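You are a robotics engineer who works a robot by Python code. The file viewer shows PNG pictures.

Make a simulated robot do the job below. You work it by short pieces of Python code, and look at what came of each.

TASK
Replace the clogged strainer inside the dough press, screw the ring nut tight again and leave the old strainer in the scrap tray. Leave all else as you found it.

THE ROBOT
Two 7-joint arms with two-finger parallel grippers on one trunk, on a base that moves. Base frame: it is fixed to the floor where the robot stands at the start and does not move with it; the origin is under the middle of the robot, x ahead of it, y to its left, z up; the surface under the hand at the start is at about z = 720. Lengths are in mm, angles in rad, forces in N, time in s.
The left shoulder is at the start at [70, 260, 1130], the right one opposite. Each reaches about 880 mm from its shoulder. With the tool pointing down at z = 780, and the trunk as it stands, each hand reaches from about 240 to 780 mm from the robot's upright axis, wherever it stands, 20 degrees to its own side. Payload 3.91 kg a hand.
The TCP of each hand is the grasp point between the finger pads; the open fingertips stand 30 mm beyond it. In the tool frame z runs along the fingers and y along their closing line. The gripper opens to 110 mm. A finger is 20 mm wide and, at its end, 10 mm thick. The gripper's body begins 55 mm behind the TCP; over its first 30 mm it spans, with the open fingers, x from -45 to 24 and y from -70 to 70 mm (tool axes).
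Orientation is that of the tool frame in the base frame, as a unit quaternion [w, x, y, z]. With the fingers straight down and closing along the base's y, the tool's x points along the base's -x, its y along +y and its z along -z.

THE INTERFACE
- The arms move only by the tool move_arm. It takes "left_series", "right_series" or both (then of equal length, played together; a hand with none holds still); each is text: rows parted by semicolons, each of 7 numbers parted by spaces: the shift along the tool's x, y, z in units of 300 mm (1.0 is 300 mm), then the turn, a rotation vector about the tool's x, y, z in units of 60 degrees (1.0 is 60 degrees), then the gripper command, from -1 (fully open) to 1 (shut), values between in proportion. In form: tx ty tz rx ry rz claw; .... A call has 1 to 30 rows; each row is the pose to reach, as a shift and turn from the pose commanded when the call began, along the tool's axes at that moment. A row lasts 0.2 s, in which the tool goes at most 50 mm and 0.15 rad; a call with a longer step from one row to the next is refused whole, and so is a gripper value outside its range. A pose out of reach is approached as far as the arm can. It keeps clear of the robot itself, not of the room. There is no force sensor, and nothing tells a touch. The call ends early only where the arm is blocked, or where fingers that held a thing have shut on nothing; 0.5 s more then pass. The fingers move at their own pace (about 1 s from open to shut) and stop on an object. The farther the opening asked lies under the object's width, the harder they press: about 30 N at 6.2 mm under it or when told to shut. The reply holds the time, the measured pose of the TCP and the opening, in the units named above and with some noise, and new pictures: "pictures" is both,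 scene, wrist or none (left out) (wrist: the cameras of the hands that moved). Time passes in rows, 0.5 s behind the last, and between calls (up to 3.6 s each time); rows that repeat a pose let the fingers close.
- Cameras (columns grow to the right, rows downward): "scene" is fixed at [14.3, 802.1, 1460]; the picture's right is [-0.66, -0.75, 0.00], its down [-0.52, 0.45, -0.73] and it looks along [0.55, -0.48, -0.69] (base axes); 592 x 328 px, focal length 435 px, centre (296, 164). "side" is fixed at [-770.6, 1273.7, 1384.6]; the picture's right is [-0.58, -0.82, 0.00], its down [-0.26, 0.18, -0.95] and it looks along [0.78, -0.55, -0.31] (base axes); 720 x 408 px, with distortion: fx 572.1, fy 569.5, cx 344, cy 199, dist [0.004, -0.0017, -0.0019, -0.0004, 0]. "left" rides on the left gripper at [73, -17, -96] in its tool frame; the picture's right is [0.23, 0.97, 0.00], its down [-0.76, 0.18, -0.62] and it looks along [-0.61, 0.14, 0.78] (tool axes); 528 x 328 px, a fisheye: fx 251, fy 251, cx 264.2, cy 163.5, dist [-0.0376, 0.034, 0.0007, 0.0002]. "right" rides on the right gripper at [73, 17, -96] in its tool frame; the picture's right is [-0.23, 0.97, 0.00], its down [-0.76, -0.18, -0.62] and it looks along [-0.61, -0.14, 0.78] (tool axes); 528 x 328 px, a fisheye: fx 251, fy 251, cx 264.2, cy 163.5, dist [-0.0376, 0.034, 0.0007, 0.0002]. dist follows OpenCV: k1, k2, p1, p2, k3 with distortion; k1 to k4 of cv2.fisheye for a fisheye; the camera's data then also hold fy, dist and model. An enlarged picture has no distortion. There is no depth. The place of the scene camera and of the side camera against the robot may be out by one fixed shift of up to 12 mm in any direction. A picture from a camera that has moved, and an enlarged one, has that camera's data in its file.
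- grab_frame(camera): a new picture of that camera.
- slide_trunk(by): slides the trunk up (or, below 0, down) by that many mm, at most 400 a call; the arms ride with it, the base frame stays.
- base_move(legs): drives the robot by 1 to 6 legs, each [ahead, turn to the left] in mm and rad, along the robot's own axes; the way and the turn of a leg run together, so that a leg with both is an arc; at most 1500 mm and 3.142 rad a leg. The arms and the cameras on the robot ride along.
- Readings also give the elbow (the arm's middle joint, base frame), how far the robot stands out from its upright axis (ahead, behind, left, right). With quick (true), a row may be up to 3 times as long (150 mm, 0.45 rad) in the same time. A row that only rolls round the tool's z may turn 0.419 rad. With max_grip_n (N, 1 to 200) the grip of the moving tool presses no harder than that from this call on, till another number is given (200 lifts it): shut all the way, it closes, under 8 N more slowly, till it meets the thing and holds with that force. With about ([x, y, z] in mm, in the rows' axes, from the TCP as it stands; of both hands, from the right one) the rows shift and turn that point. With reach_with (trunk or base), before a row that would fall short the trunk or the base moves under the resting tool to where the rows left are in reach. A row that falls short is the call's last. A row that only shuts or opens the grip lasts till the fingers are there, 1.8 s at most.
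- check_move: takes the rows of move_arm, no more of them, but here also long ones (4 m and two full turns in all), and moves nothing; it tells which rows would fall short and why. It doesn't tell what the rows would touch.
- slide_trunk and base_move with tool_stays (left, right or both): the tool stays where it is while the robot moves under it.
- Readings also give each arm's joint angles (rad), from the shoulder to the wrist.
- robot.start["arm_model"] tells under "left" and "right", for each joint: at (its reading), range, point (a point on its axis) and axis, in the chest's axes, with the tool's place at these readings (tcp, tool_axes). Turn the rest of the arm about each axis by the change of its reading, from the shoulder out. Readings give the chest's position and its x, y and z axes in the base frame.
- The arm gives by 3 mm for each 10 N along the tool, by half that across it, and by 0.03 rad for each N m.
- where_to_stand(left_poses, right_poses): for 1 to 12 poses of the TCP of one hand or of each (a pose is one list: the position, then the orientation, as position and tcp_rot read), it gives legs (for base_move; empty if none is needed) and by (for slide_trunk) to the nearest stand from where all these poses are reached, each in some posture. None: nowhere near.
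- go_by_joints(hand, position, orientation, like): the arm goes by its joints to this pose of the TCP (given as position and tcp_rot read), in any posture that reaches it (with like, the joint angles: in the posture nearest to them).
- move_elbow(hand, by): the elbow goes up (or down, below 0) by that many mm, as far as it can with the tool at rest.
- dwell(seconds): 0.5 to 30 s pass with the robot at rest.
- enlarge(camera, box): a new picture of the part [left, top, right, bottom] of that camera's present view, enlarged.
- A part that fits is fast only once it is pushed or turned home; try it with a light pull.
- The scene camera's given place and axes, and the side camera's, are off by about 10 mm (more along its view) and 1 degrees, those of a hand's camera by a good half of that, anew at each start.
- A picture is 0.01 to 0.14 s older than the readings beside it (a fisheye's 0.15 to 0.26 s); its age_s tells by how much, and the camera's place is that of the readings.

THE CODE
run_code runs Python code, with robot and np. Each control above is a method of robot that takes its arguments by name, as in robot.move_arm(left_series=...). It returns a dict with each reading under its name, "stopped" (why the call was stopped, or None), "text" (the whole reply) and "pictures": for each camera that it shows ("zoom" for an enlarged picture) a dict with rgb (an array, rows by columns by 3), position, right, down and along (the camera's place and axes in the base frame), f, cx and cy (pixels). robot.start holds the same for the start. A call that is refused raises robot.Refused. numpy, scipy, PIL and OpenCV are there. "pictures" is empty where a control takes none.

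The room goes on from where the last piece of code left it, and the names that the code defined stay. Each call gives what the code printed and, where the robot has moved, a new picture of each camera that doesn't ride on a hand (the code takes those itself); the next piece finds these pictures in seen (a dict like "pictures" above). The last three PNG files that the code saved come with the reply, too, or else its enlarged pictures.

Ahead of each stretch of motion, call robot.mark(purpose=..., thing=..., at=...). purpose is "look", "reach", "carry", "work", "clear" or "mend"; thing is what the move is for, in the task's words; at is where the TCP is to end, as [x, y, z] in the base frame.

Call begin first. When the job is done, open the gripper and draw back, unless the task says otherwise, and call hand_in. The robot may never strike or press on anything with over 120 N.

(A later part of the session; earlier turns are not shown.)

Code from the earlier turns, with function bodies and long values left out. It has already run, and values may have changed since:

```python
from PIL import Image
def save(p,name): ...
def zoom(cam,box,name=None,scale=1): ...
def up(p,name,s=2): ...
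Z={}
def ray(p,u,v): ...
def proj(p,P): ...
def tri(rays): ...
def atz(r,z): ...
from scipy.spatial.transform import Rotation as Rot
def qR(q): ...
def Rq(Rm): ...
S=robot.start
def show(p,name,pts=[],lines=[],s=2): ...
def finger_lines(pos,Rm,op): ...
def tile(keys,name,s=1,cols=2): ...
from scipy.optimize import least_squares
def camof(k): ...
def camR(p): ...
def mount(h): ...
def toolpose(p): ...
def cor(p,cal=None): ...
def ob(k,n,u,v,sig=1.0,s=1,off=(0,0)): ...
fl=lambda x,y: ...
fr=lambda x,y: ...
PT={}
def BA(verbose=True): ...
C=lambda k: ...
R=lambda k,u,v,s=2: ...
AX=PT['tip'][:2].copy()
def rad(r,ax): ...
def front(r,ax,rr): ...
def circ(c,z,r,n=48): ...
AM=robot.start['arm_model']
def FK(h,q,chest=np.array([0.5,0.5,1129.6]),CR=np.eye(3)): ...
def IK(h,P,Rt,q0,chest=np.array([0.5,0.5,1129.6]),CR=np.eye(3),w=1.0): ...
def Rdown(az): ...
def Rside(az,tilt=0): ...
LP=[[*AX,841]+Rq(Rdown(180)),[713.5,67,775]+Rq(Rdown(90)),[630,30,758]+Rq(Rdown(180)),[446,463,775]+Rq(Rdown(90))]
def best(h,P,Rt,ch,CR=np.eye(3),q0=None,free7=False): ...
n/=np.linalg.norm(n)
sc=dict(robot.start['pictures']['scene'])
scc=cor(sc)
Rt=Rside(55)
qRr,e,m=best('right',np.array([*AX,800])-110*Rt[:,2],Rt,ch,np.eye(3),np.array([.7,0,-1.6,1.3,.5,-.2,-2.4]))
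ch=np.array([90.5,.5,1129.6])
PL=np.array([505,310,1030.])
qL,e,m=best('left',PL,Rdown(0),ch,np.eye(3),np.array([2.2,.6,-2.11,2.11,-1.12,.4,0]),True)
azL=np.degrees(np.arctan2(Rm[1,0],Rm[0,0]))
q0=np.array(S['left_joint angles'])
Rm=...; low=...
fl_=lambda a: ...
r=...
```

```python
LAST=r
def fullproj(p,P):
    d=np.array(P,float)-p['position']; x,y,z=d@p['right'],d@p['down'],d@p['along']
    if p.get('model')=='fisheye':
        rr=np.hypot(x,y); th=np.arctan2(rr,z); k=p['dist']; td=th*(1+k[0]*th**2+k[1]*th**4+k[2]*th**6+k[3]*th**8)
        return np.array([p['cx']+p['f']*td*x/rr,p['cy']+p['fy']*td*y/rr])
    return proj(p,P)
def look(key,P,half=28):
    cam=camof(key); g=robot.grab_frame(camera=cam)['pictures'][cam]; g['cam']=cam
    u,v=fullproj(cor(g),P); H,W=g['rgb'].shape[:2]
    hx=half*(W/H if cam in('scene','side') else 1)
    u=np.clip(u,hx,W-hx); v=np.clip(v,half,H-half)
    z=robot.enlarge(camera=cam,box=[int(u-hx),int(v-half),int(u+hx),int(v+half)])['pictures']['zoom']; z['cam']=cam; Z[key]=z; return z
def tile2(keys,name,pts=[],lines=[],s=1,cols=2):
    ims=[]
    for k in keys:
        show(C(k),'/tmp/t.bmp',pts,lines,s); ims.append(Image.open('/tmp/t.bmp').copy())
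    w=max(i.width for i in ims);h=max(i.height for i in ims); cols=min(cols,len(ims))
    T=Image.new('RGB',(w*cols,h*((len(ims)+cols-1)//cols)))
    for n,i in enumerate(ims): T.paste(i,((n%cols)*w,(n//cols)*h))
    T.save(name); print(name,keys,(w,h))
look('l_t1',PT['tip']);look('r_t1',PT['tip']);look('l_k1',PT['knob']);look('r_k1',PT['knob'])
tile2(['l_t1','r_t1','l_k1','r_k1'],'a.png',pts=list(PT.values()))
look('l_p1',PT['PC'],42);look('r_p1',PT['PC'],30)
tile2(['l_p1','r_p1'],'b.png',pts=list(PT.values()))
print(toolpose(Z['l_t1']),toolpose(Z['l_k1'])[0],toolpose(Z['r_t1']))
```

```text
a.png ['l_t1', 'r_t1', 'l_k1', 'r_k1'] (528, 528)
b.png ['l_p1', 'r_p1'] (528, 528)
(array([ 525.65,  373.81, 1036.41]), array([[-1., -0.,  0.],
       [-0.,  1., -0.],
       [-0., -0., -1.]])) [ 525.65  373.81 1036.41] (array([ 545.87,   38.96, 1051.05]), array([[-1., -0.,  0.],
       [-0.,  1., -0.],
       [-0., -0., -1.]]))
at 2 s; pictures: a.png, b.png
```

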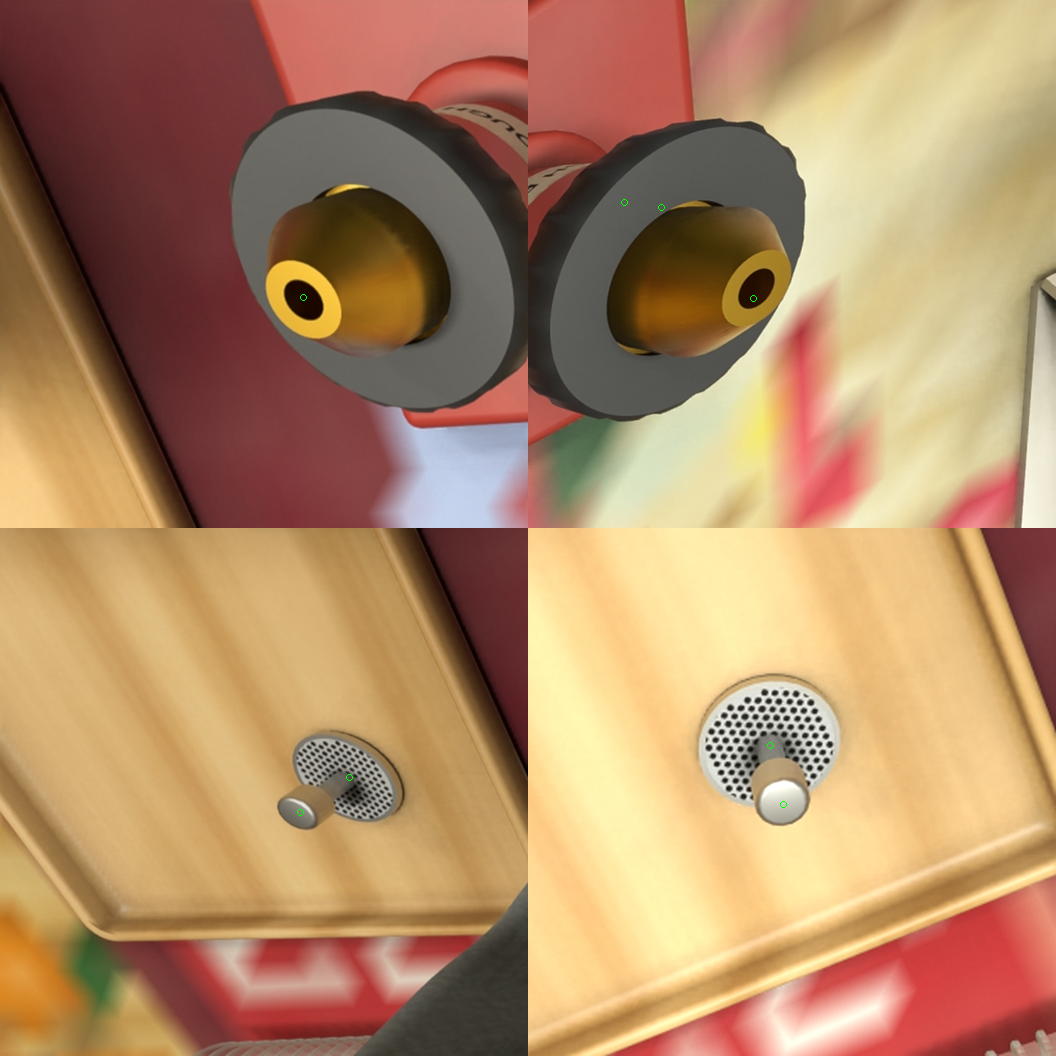

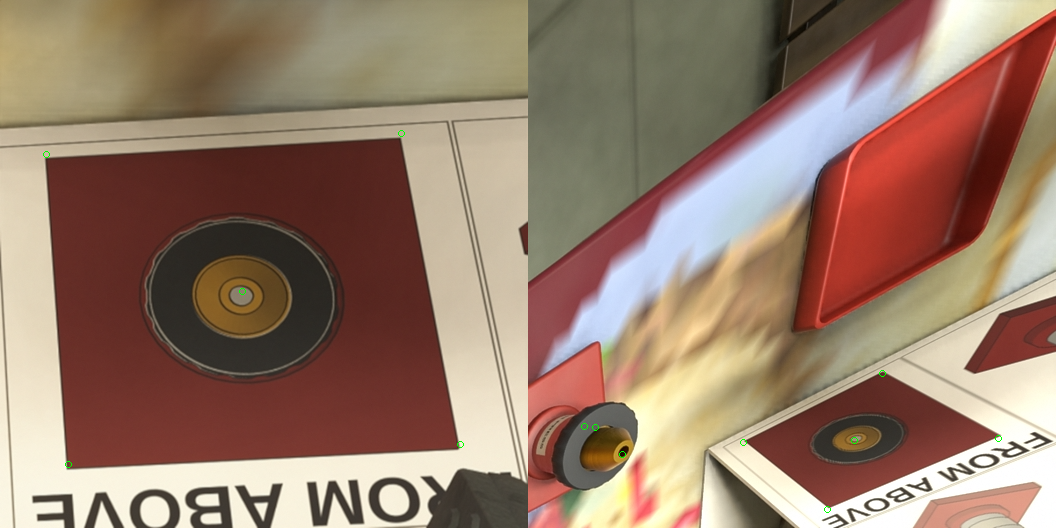

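```python
ob('l_t1','tip',303.5,299.5,.7);ob('r_t1','tip',756.5,288.5,.7,1,(528,0))
ob('l_k1','knob',298.5,812.5,1.5,1,(0,528));ob('l_k1','disc',346,778,1.5,1,(0,528))
ob('r_k1','knob',782,803,1.5,1,(528,528));ob('r_k1','disc',769,744,1.5,1,(528,528))
for n,(u,v) in zip(['TL','TR','BR','BL','PC'],[(459.5,448.5),(67,468.5),(45.5,158),(400.5,138),(241,295.5)]): ob('l_p1',n,u,v,1)
robot.mark(purpose="reach",thing="ring nut",at=fl_(PL))
try:
    LAST=robot.go_by_joints(hand='left',position=fl_(PL),orientation=Rq(Rdown(azL)),like=fl_(qL)); print(LAST['text'])
except robot.Refused as e: print('refused',e)
```

```text
refused it found no way there; nothing moved
at 2 s; pictures: scene, side
```

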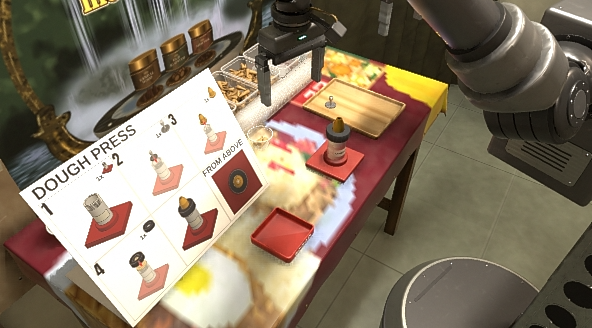

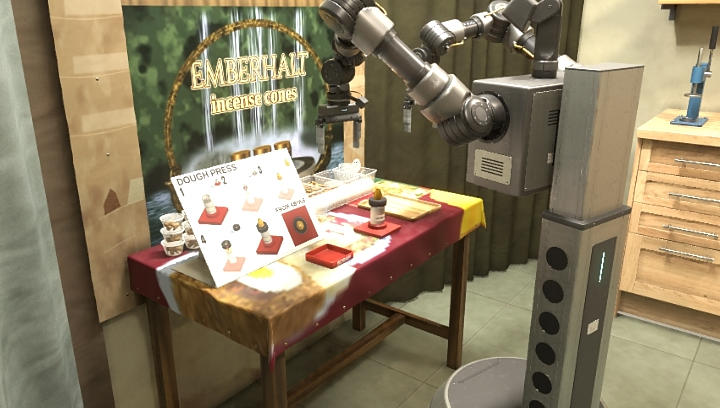

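```python
q0=np.array(LAST['left_joint angles'])
body=np.array([(x,y,z) for x in(-10,10) for y in(-70,70) for z in (30,0,-30)]+[(x,y,-55) for x in(-45,24) for y in(-70,0,70)]+[(95,-17,-85)])
def pathstat(qL):
    ps=[];cl=1e9;clp=1e9
    for t in np.linspace(0,1,25):
        p,Rm,J=FK('left',q0+(qL-q0)*t,ch); ps.append(p); B=p+body@Rm.T
        dh=np.maximum(np.linalg.norm(B[:,:2]-AX,axis=1)-29,0); dz=np.maximum(B[:,2]-860,0); cl=min(cl,np.hypot(dh,dz).min())
        clp=min(clp,np.abs((B-PT['PC'])@n).min())
    ps=np.array(ps); a,b=ps[0],ps[-1]; u=(b-a)/np.linalg.norm(b-a); tt=np.clip((ps-a)@u,0,np.linalg.norm(b-a)); dev=np.linalg.norm(ps-a-tt[:,None]*u,axis=1).max()
    return round(min(a[2],b[2])-ps[:,2].min()),round(dev),round(cl),round(clp)
for P in [(537,221,960),(537,221,990),(500,300,960),(500,330,930),(500,330,960),(520,350,930),(480,330,930),(470,300,950),(530,320,930),(530,320,960)]:
    q,e,m=best('left',np.array(P,float),Rdown(0),ch,np.eye(3),np.array([2.0,.6,-2.11,2.11,-1.12,.3,0]),True); q[6]=-1.0
    print(P,q,round(m,2),pathstat(q))
```

```text
Traceback (most recent call last):
  File "code16", line 14, in <module>
    print(P,q,round(m,2),pathstat(q))
                         ~~~~~~~~^^^
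  File "code16", line 9, in pathstat
    clp=min(clp,np.abs((B-PT['PC'])@n).min())
                       ~~~~~~~~~~~~^~
numpy._core._exceptions._UFuncNoLoopError: ufunc 'matmul' did not contain a loop with signature matching types (dtype('float64'), dtype('<U2')) -> None
at 2 s; pictures: none, as the robot has not moved
```

```python
n=np.cross(PT['TR']-PT['BL'],PT['TL']-PT['BR']); n/=np.linalg.norm(n)
for P in [(537,221,960),(537,221,990),(500,300,960),(500,330,930),(500,330,960),(520,350,930),(480,330,930),(470,300,950),(530,320,930),(530,320,960)]:
    q,e,m=best('left',np.array(P,float),Rdown(0),ch,np.eye(3),np.array([2.0,.6,-2.11,2.11,-1.12,.3,0]),True); q[6]=-1.0
    print(P,q,round(m,2),pathstat(q))
```

```text
(537, 221, 960) [ 2.17  0.53 -2.09  2.16 -1.13  0.32 -1.  ] 0.34 (49, 140, 7, 108)
(537, 221, 990) [ 2.24  0.53 -2.09  2.14 -1.14  0.4  -1.  ] 0.33 (60, 135, 24, 113)
(500, 300, 960) [ 2.24  0.77 -2.15  2.3  -1.2   0.29 -1.  ] 0.21 (48, 154, 55, 130)
(500, 330, 930) [ 2.17  0.85 -2.18  2.28 -1.22  0.21 -1.  ] 0.23 (42, 166, 32, 111)
(500, 330, 960) [ 2.26  0.85 -2.18  2.28 -1.23  0.29 -1.  ] 0.23 (51, 162, 54, 126)
(520, 350, 930) [ 2.17  0.88 -2.2   2.19 -1.24  0.22 -1.  ] 0.23 (48, 173, 26, 93)
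(480, 330, 930) [ 2.19  0.88 -2.18  2.36 -1.22  0.19 -1.  ] 0.15 (38, 162, 39, 127)
(470, 300, 950) [ 2.24  0.8  -2.14  2.42 -1.19  0.25 -1.  ] 0.09 (38, 152, 56, 142)
(530, 320, 930) [ 2.15  0.79 -2.18  2.17 -1.2   0.23 -1.  ] 0.26 (47, 168, 26, 90)
(530, 320, 960) [ 2.23  0.78 -2.19  2.17 -1.22  0.31 -1.  ] 0.25 (58, 162, 47, 105)
at 2 s; pictures: none, as the robot has not moved
```

```python
PL=np.array([490,300,953.])
qL,e,m=best('left',PL,Rdown(0),ch,np.eye(3),np.array([2.0,.6,-2.11,2.11,-1.12,.3,0]),True); qL[6]=-1.0
print(qL,m,pathstat(qL))
p,Rm,_=FK('left',qL,ch); azL=round(np.degrees(np.arctan2(Rm[1,0],Rm[0,0]))); print(azL)
robot.mark(purpose="reach",thing="ring nut",at=fl_(PL))
try:
    LAST=robot.go_by_joints(hand='left',position=fl_(PL),orientation=Rq(Rdown(azL)),like=fl_(qL)); print(LAST['text'])
except robot.Refused as e: print('refused',e)
```

```text
[ 2.23  0.78 -2.15  2.34 -1.2   0.26 -1.  ] 0.1706735603836873 (43, 154, 53, 133)
-52
refused it found no way there; nothing moved
at 2 s; pictures: scene, side
```

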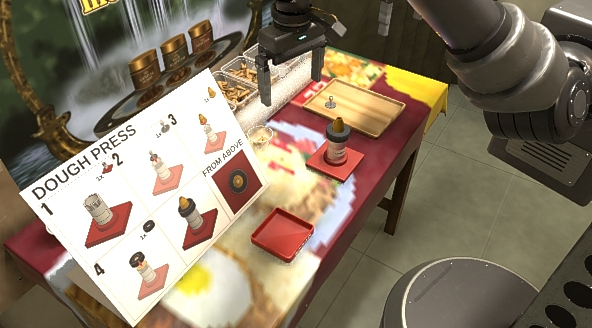

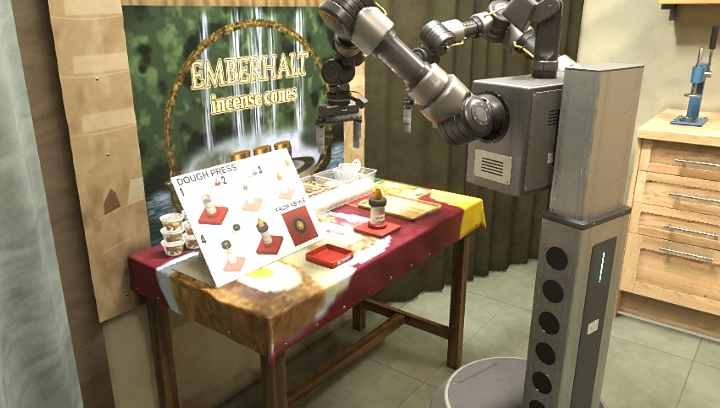

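```python
from scipy.spatial.transform import Slerp
claw=lambda op: float(np.clip(1-2*op/110,-1,1))
CMD={h:[np.array(LAST[h+'_position'],float),Rdown(180),110.] for h in('left','right')}
CMD['left'][0]=np.array([524.3,374.2,1036.0]); CMD['right'][0]=np.array([546.3,37.7,1050.7])
def rows(h,poses):
    p0,R0,_=CMD[h]; out=[]; prev=np.zeros(3)
    for P,Rm,op in poses:
        t=R0.T@(np.array(P)-p0)/300; rv=Rot.from_matrix(R0.T@Rm).as_rotvec(); a=np.linalg.norm(rv)
        if a>1e-6:
            c=[rv/a*(a+2*np.pi*k) for k in(-1,0,1)]; rv=min(c,key=lambda v:np.linalg.norm(v-prev))
        prev=rv
        out.append(' '.join('%.5f'%x for x in [*t,*(rv/(np.pi/3)),claw(op)]))
    return '; '.join(out)
def chk(**kw):
    try: r=robot.check_move(**{h+'_series':rows(h,p) for h,p in kw.items()}); print(r['text']); return r
    except robot.Refused as e: print('refused',e)
chk(left=[((537,221,905),Rdown(90),110)])
chk(left=[((520,300,960),Rdown(90),110),((537,221,905),Rdown(-30),110),((537,221,841),Rdown(-150),110)])
chk(left=[((480,450,930),Rdown(90),110),((450,470,850),Rdown(60),110),((480,350,900),Rdown(0),110),((537,221,905),Rdown(-30),110),((537,221,841),Rdown(-150),110)])
Rt=Rside(48)
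r=chk(right=[(np.array([*AX,800])-110*Rt[:,2],Rt,110),(np.array([*AX,789])-10*Rt[:,2],Rt,110)])
print(r.keys())
```

```text
left hand would fall short: row 1 (row 1: joint 1, 2 at its end (1 is at the shoulder); short by 8.0 mm and 0.052 rad; another posture of the arm reaches the last pose; with reach_with the robot looks for a place from which the rows are in reach)
left hand would fall short: row 2, 3 (row 2: joint 1, 2 at its end (1 is at the shoulder); short by 9.0 mm and 0.157 rad; another posture of the arm reaches the last pose; with reach_with the robot looks for a place from which the rows are in reach)
left hand would fall short: row 4, 5 (row 4: joint 1, 2 at its end (1 is at the shoulder); short by 8.0 mm and 0.035 rad; another posture of the arm reaches the last pose; with reach_with the robot looks for a place from which the rows are in reach)
every row is in reach
dict_keys(['stopped', 'text', 'every row is in reach', 'pictures'])
at 2 s; pictures: scene, side
```

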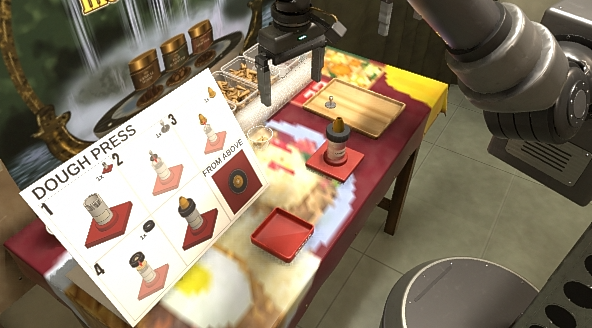

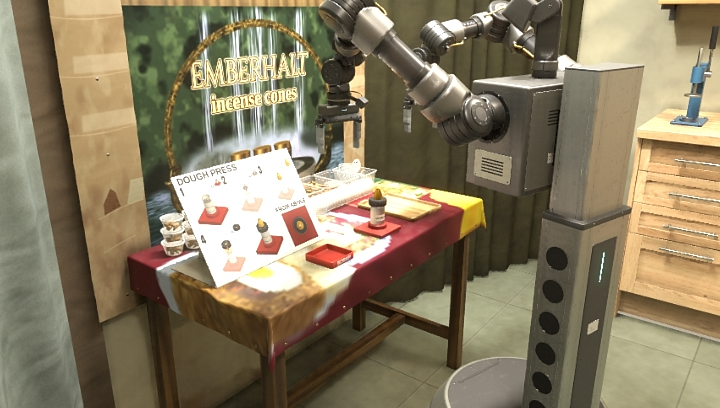

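```python
cands=[]
for P in [(490,300,953),(470,300,950),(470,330,930),(450,340,920),(440,370,910),(440,400,900),(430,420,880)]:
    q,e,m=best('left',np.array(P,float),Rdown(0),ch,np.eye(3),np.array([2.0,.6,-2.11,2.11,-1.12,.3,0]),True)
    for j7 in (0.0,1.5,2.6):
        qq=q.copy(); qq[6]=j7; st=pathstat(qq)
        if st[2]>35 and st[3]>80: cands.append((P,qq,st,m))
done=False
for P,qq,st,m in cands:
    p,Rm,_=FK('left',qq,ch); az=round(np.degrees(np.arctan2(Rm[1,0],Rm[0,0])))
    robot.mark(purpose="reach",thing="ring nut",at=fl_(P))
    try:
        LAST=robot.go_by_joints(hand='left',position=fl_(P),orientation=Rq(Rdown(az)),like=fl_(qq)); print(P,qq,st,az); print(LAST['text']); CMD['left']=[np.array(P,float),Rdown(az),110.]; azL=az; done=True; break
    except robot.Refused as e: print(P,qq,st,round(m,2),'refused',e)
```

```text
(490, 300, 953) [ 2.23  0.78 -2.15  2.34 -1.2   0.26  2.6 ] (43, 154, 72, 148) 0.17 refused it found no way there; nothing moved
(470, 300, 950) [ 2.24  0.8  -2.14  2.42 -1.19  0.25  0.  ] (38, 152, 36, 137) 2
time: 7.2
left_position: [471.1, 299.8, 950.5]
left_tcp_rot: [0.0, 1.0, 0.018, 0.0]
left_opening: 109.9
left_joint angles: [2.196, 0.817, -2.077, 2.428, -1.239, 0.248, 0.01]
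left_elbow: [398.0, 519.4, 1278.7]
right_position: [546.7, 36.4, 1050.2]
right_tcp_rot: [0.0, 0.0, 1.0, 0.0]
right_opening: 110.0
right_joint angles: [2.211, -0.089, -1.817, 1.607, -1.236, 0.627, -2.99]
right_elbow: [465.4, -197.6, 1347.7]
trunk travel left (down, up): [-640.0, 300.0]
robot x, y, heading: [91.7, 2.6, -0.003]
stands out: [503.0, 284.0, 595.0, 323.0]
chest position: [91.7, -1.2, 1130.0]
chest axes: [[1.0, 0.0, -0.0003], [0.0, 1.0, 0.0], [0.0003, 0.0, 1.0]]
at 7 s; pictures: scene, side
```

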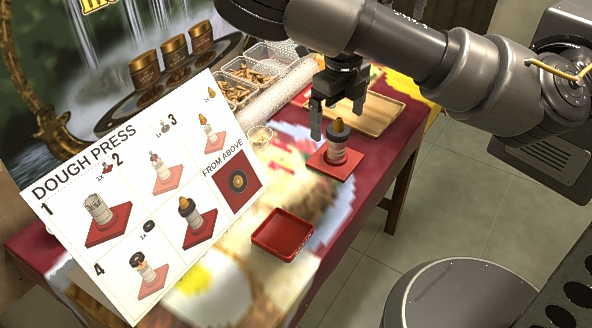

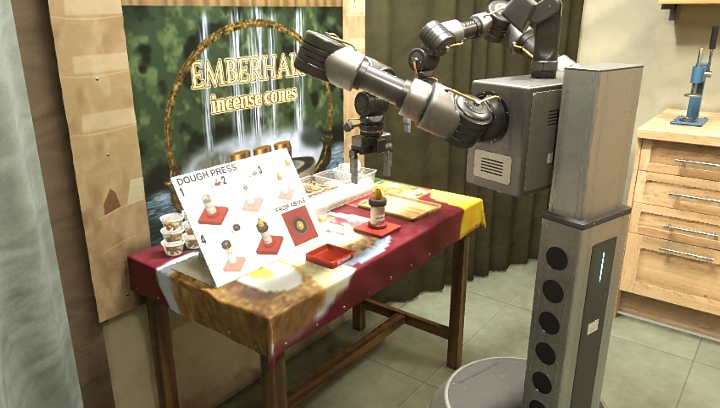

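```python
look('l_t2',PT['tip'],40); look('l_p2',PT['PC'],45); look('l_k2',PT['knob'],28)
tile2(['l_t2','l_p2','l_k2'],'a.png',pts=list(PT.values()))
def ease(t,a=0.25):
    t=float(np.clip(t,0,1)); v=1/(1-a)
    if t<a: return v*t*t/(2*a)
    if t>1-a: return 1-v*(1-t)**2/(2*a)
    return v*(t-a/2)
RS=Rside(48); PR=np.array([*AX,792])-80*RS[:,2]
N=24
sl=Slerp([0,1],Rot.from_matrix([CMD['right'][1],RS]))
def bez(pts,s):
    pts=[np.array(p,float) for p in pts]
    while len(pts)>1: pts=[a+(b-a)*s for a,b in zip(pts,pts[1:])]
    return pts[0]
pr_=[(bez([CMD['right'][0],(470,70,900),PR-35*RS[:,2]+[0,0,15],PR],ease((i+1)/N)),sl(ease((i+1)/(N-1),.2)).as_matrix(),110-35*ease((i+1)/N)) for i in range(N)]
pl_=[(bez([CMD['left'][0],(*AX,950),(*AX,905)],ease((i+1-6)/(N-6))),Rdown(azL+(-152-azL)*ease((i+1)/N,.15)),110-30*ease((i+1)/N)) for i in range(N)]
def handpts(P,Rm,op):
    B=[(x,s*(op/2+d),z) for x in(-10,10) for s in(-1,1) for d in (0,14) for z in (30,10,-10,-30,-50)]+[(x,y,z) for x in(-45,-10,24) for y in(-70,-35,0,35,70) for z in(-55,-85,-110)]+[(x,y,z) for x in (65,100) for y in (-35,0,35) for z in(-85,-125)]+[(45*np.cos(a),45*np.sin(a),z) for a in np.arange(8)*np.pi/4 for z in(-140,-190,-230)]
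    return P+np.array(B)@Rm.T
from scipy.spatial.distance import cdist
def pressclear(B):
    dh=np.maximum(np.linalg.norm(B[:,:2]-AX,axis=1)-29,0); dz=np.maximum(B[:,2]-860,0); return np.hypot(dh,dz).min()
for a,b in list(zip(pr_,pl_))[::2]+[(pr_[-1],pl_[-1])]:
    A,B=handpts(*a),handpts(*b); print(a[0],b[0],'hands',round(cdist(A,B).min()),'press',round(pressclear(A)),round(pressclear(B)),'low',round(A[:,2].min()))
chk(left=pl_,right=pr_)
```

```text
a.png ['l_t2', 'l_p2', 'l_k2'] (528, 528)
[ 545.24   38.15 1048.61] [470. 300. 950.] hands 130 press 180 66 low 1018
[ 537.11   41.91 1032.16] [470. 300. 950.] hands 124 press 169 71 low 996
[ 522.45   50.14 1000.72] [470. 300. 950.] hands 117 press 146 80 low 955
[504.98  63.37 959.  ] [471.11 298.71 950.  ] hands 103 press 115 89 low 906
[491.06  78.41 919.99] [479.65 288.74 949.75] hands 94 press 86 86 low 863
[481.25  94.11 885.74] [494.75 271.13 948.13] hands 94 press 63 66 low 830
[475.28 109.88 856.44] [509.22 254.24 944.43] hands 84 press 46 55 low 805
[472.86 125.12 832.25] [520.72 240.82 938.75] hands 90 press 41 49 low 784
[473.71 139.23 813.33] [529.26 230.86 931.1 ] hands 92 press 39 41 low 761
[477.34 151.13 800.31] [534.82 224.36 921.47] hands 89 press 36 33 low 750
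[481.35 158.18 794.28] [537.26 221.52 911.42] hands 82 press 35 25 low 748
[483.78 161.27 792.21] [537.63 221.09 905.74] hands 77 press 34 20 low 747
[484.1  161.64 792.  ] [537.63 221.09 905.  ] hands 76 press 34 19 low 747
every row is in reach
at 7 s; pictures: scene, side, a.png
```

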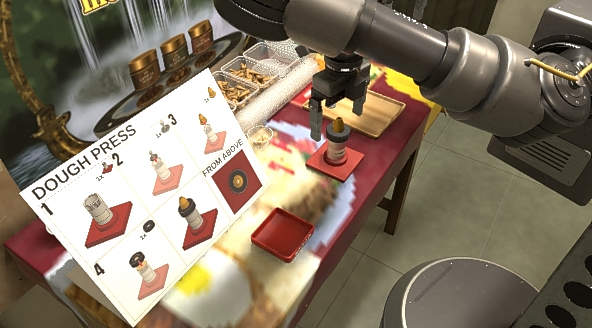

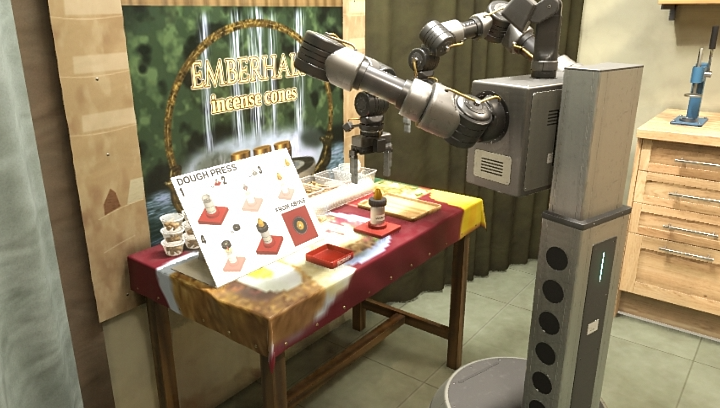

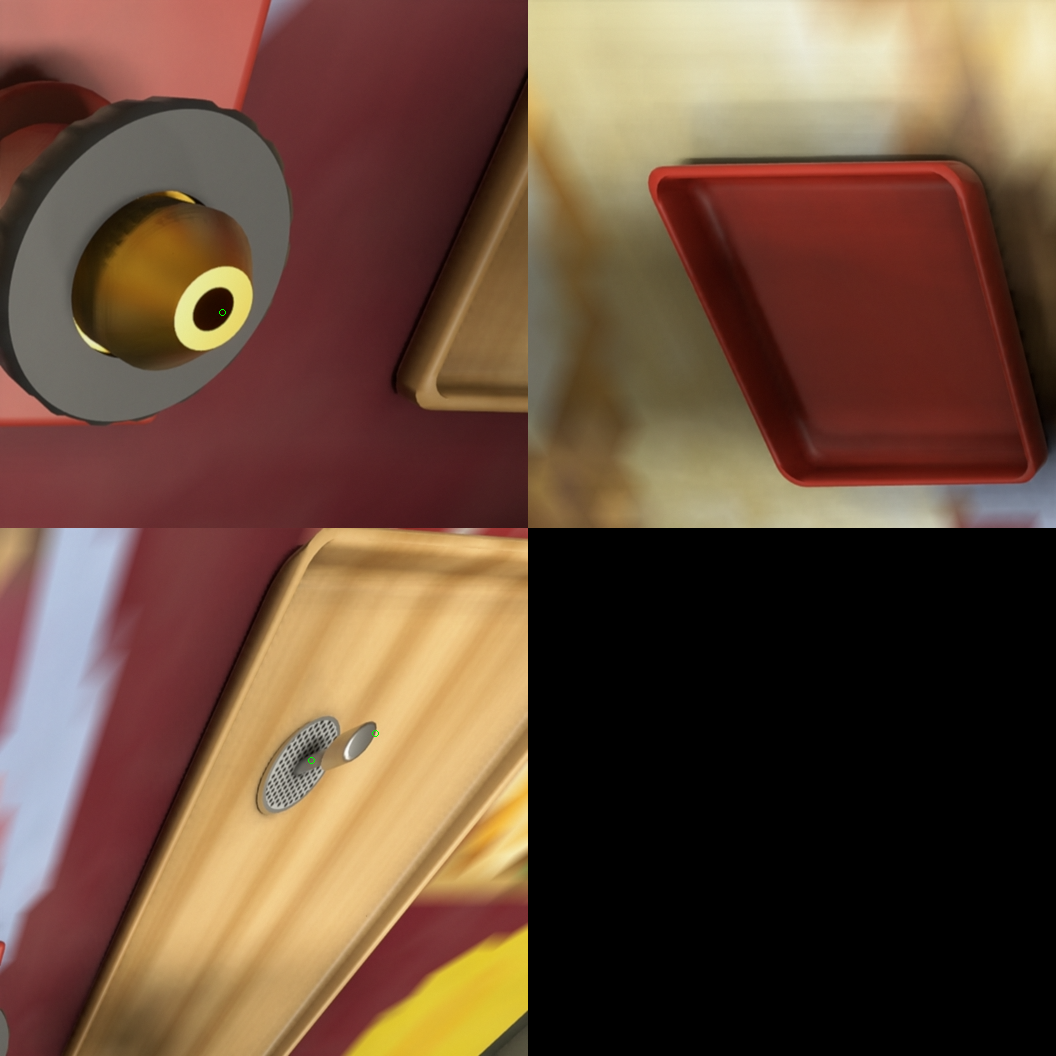

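```python
ob('l_t2','tip',213.5,309,.7); ob('l_k2','knob',361,741,2,1,(0,528)); ob('l_k2','disc',301,764.5,2,1,(0,528))
LOG=[]
def brief(r):
    print('t',r['time'],'stopped',r['stopped'],'chest z',r['chest position'][2])
    for h in('left','right'):
        Rm=qR(r[h+'_tcp_rot']); e=Rot.from_matrix(CMD[h][1].T@Rm).as_rotvec()
        print(' ',h,r[h+'_position'],'err',np.array(r[h+'_position'])-CMD[h][0],'rot err(mrad)',1000*e,'open',r[h+'_opening'],r[h+'_joint angles'])
def go(left=None,right=None,**kw):
    global LAST
    P={h:p for h,p in(('left',left),('right',right)) if p is not None}
    r=robot.move_arm(**{h+'_series':rows(h,p) for h,p in P.items()},**kw)
    for h,p in P.items(): CMD[h]=[np.array(p[-1][0],float),p[-1][1],p[-1][2]]
    LAST=r; LOG.append((r,{h:list(c) for h,c in CMD.items()})); brief(r)
    extra=[l for l in r['text'].split('\n') if not l.startswith(('time','left_','right_','trunk travel','robot x','stands out','chest'))]
    if extra: print(extra)
    return r
robot.mark(purpose="reach",thing="dough press barrel and ring nut",at=fl_(pl_[-1][0]))
go(left=pl_,right=pr_)
look('l_t3',[*AX,840],45); look('r_t3',[*AX,800],100); look('l_p3',PT['PC'],45);look('l_k3',PT['knob'],28)
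PM=lambda ax:[circ(ax,828.6,26.5),circ(ax,809.6,27),circ(ax,860,6.3),circ(ax,750.7,21.9)]
tile2(['l_t3','r_t3'],'a.png',pts=list(PT.values()),lines=PM(AX),s=1.5)
tile2(['l_p3','l_k3'],'b.png',pts=list(PT.values()))
look('si_3',[*AX,830],45); show(C('si_3'),'c.png',lines=finger_lines(*CMD['left'])+finger_lines(*CMD['right']))
```

```text
t 12.5 stopped None chest z 1130.2
  left [537.0, 221.3, 905.8] err [-0.63  0.21  0.8 ] rot err(mrad) [ 0.97  4.37 -2.24] open 78.7 [2.007, 0.541, -2.072, 2.15, -1.148, 0.175, -2.67]
  right [485.1, 159.7, 791.1] err [ 1.   -1.94 -0.9 ] rot err(mrad) [ 4.72 -1.15 -2.59] open 75.9 [0.374, 0.117, -1.534, 1.768, 0.67, -0.312, -2.908]
["left joints allow a turn about the tool's z of: [0.349, -5.585]", "right joints allow a turn about the tool's z of: [4.363, -0.175]"]
a.png ['l_t3', 'r_t3'] (792, 792)
b.png ['l_p3', 'l_k3'] (528, 528)
at 13 s; pictures: scene, side, a.png, b.png, c.png
```

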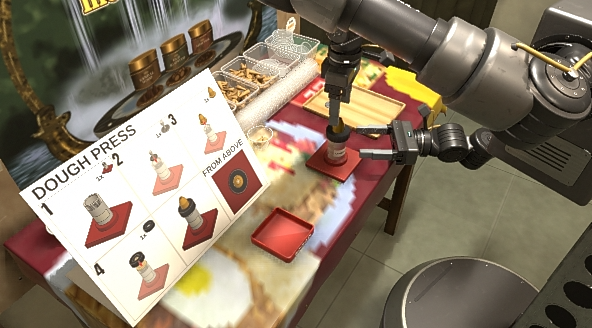

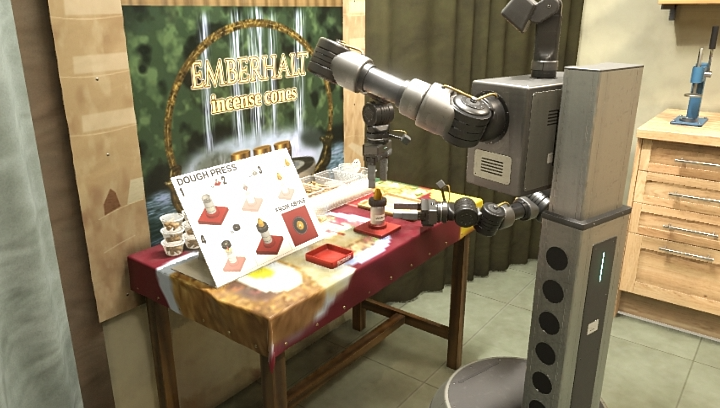

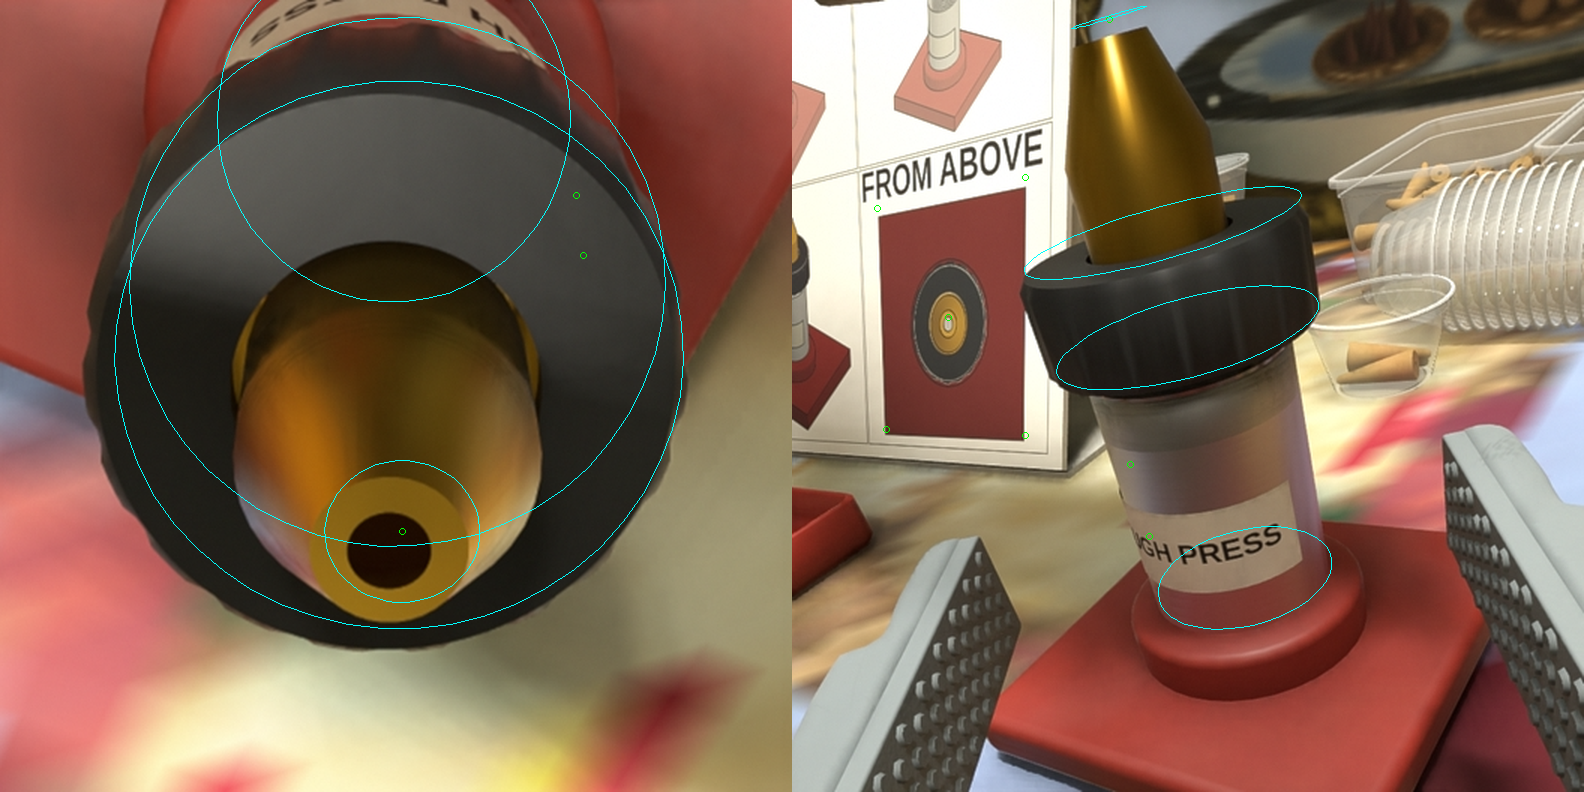

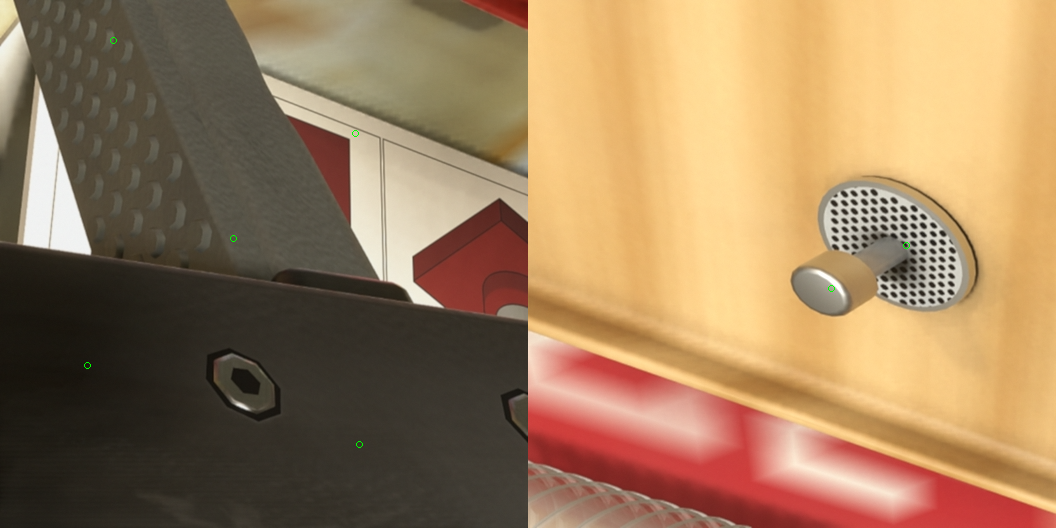

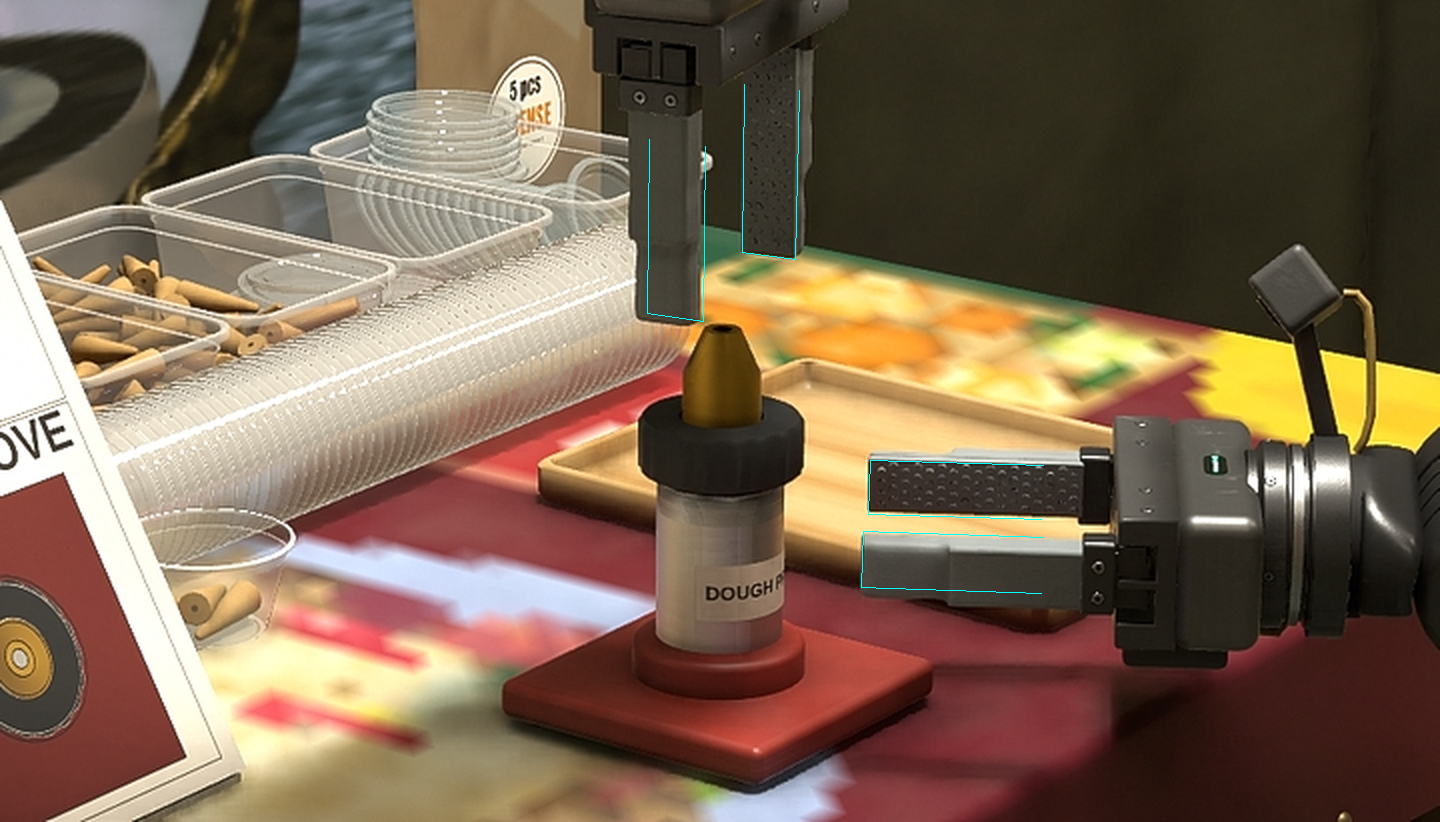

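```python
for k,h in(('l_t3','left'),('r_t3','right')):
    p,Rm=toolpose(Z[k]); print(k,p-CMD[h][0],1000*Rot.from_matrix(CMD[h][1].T@Rm).as_rotvec())
    p,Rm,_=FK(h,LAST[h+'_joint angles'],np.array([91.,0,1130])); print(' FK',p-CMD[h][0],1000*Rot.from_matrix(CMD[h][1].T@Rm).as_rotvec())
print(toolpose(Z['l_t2'])[0],FK('left',[2.196, 0.817, -2.077, 2.428, -1.239, 0.248, 0.01],np.array([91.,0,1130]))[0])
tp=lambda h,x,y,z=30.: CMD[h][0]+CMD[h][1]@np.array([x,y,z])
look('l_f3a',tp('left',0,-39.4),28);look('l_f3b',tp('left',0,39.4),28);look('r_f3a',tp('right',0,-38),28);look('r_f3b',tp('right',0,38),28)
tile2(['l_f3a','l_f3b','r_f3a','r_f3b'],'a.png')
look('r_p3',PT['PC'],45);look('r_n3',PT['tip'],30);look('sc_3',[*AX,845],27);look('si_3b',[*AX-[15,20],835],33)
tile2(['r_p3','r_n3'],'b.png',s=1.5)
tile2(['sc_3','si_3b'],'c.png',s=2,cols=1)
```

```text
l_t3 [ 2.21 -0.58  2.49] [ 0.71  5.52 -2.41]
 FK [-0.8  -0.62 -0.04] [-1.09  4.94 -2.46]
r_t3 [ 1.9   0.   -2.17] [ 4.08 -2.4  -2.21]
 FK [ 0.49 -1.03  0.1 ] [ 4.48 -0.04 -3.38]
[471.69 299.99 949.58] [469.52 299.79 950.38]
a.png ['l_f3a', 'l_f3b', 'r_f3a', 'r_f3b'] (528, 528)
b.png ['r_p3', 'r_n3'] (792, 792)
c.png ['sc_3', 'si_3b'] (1440, 822)
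at 13 s; pictures: a.png, b.png, c.png
```

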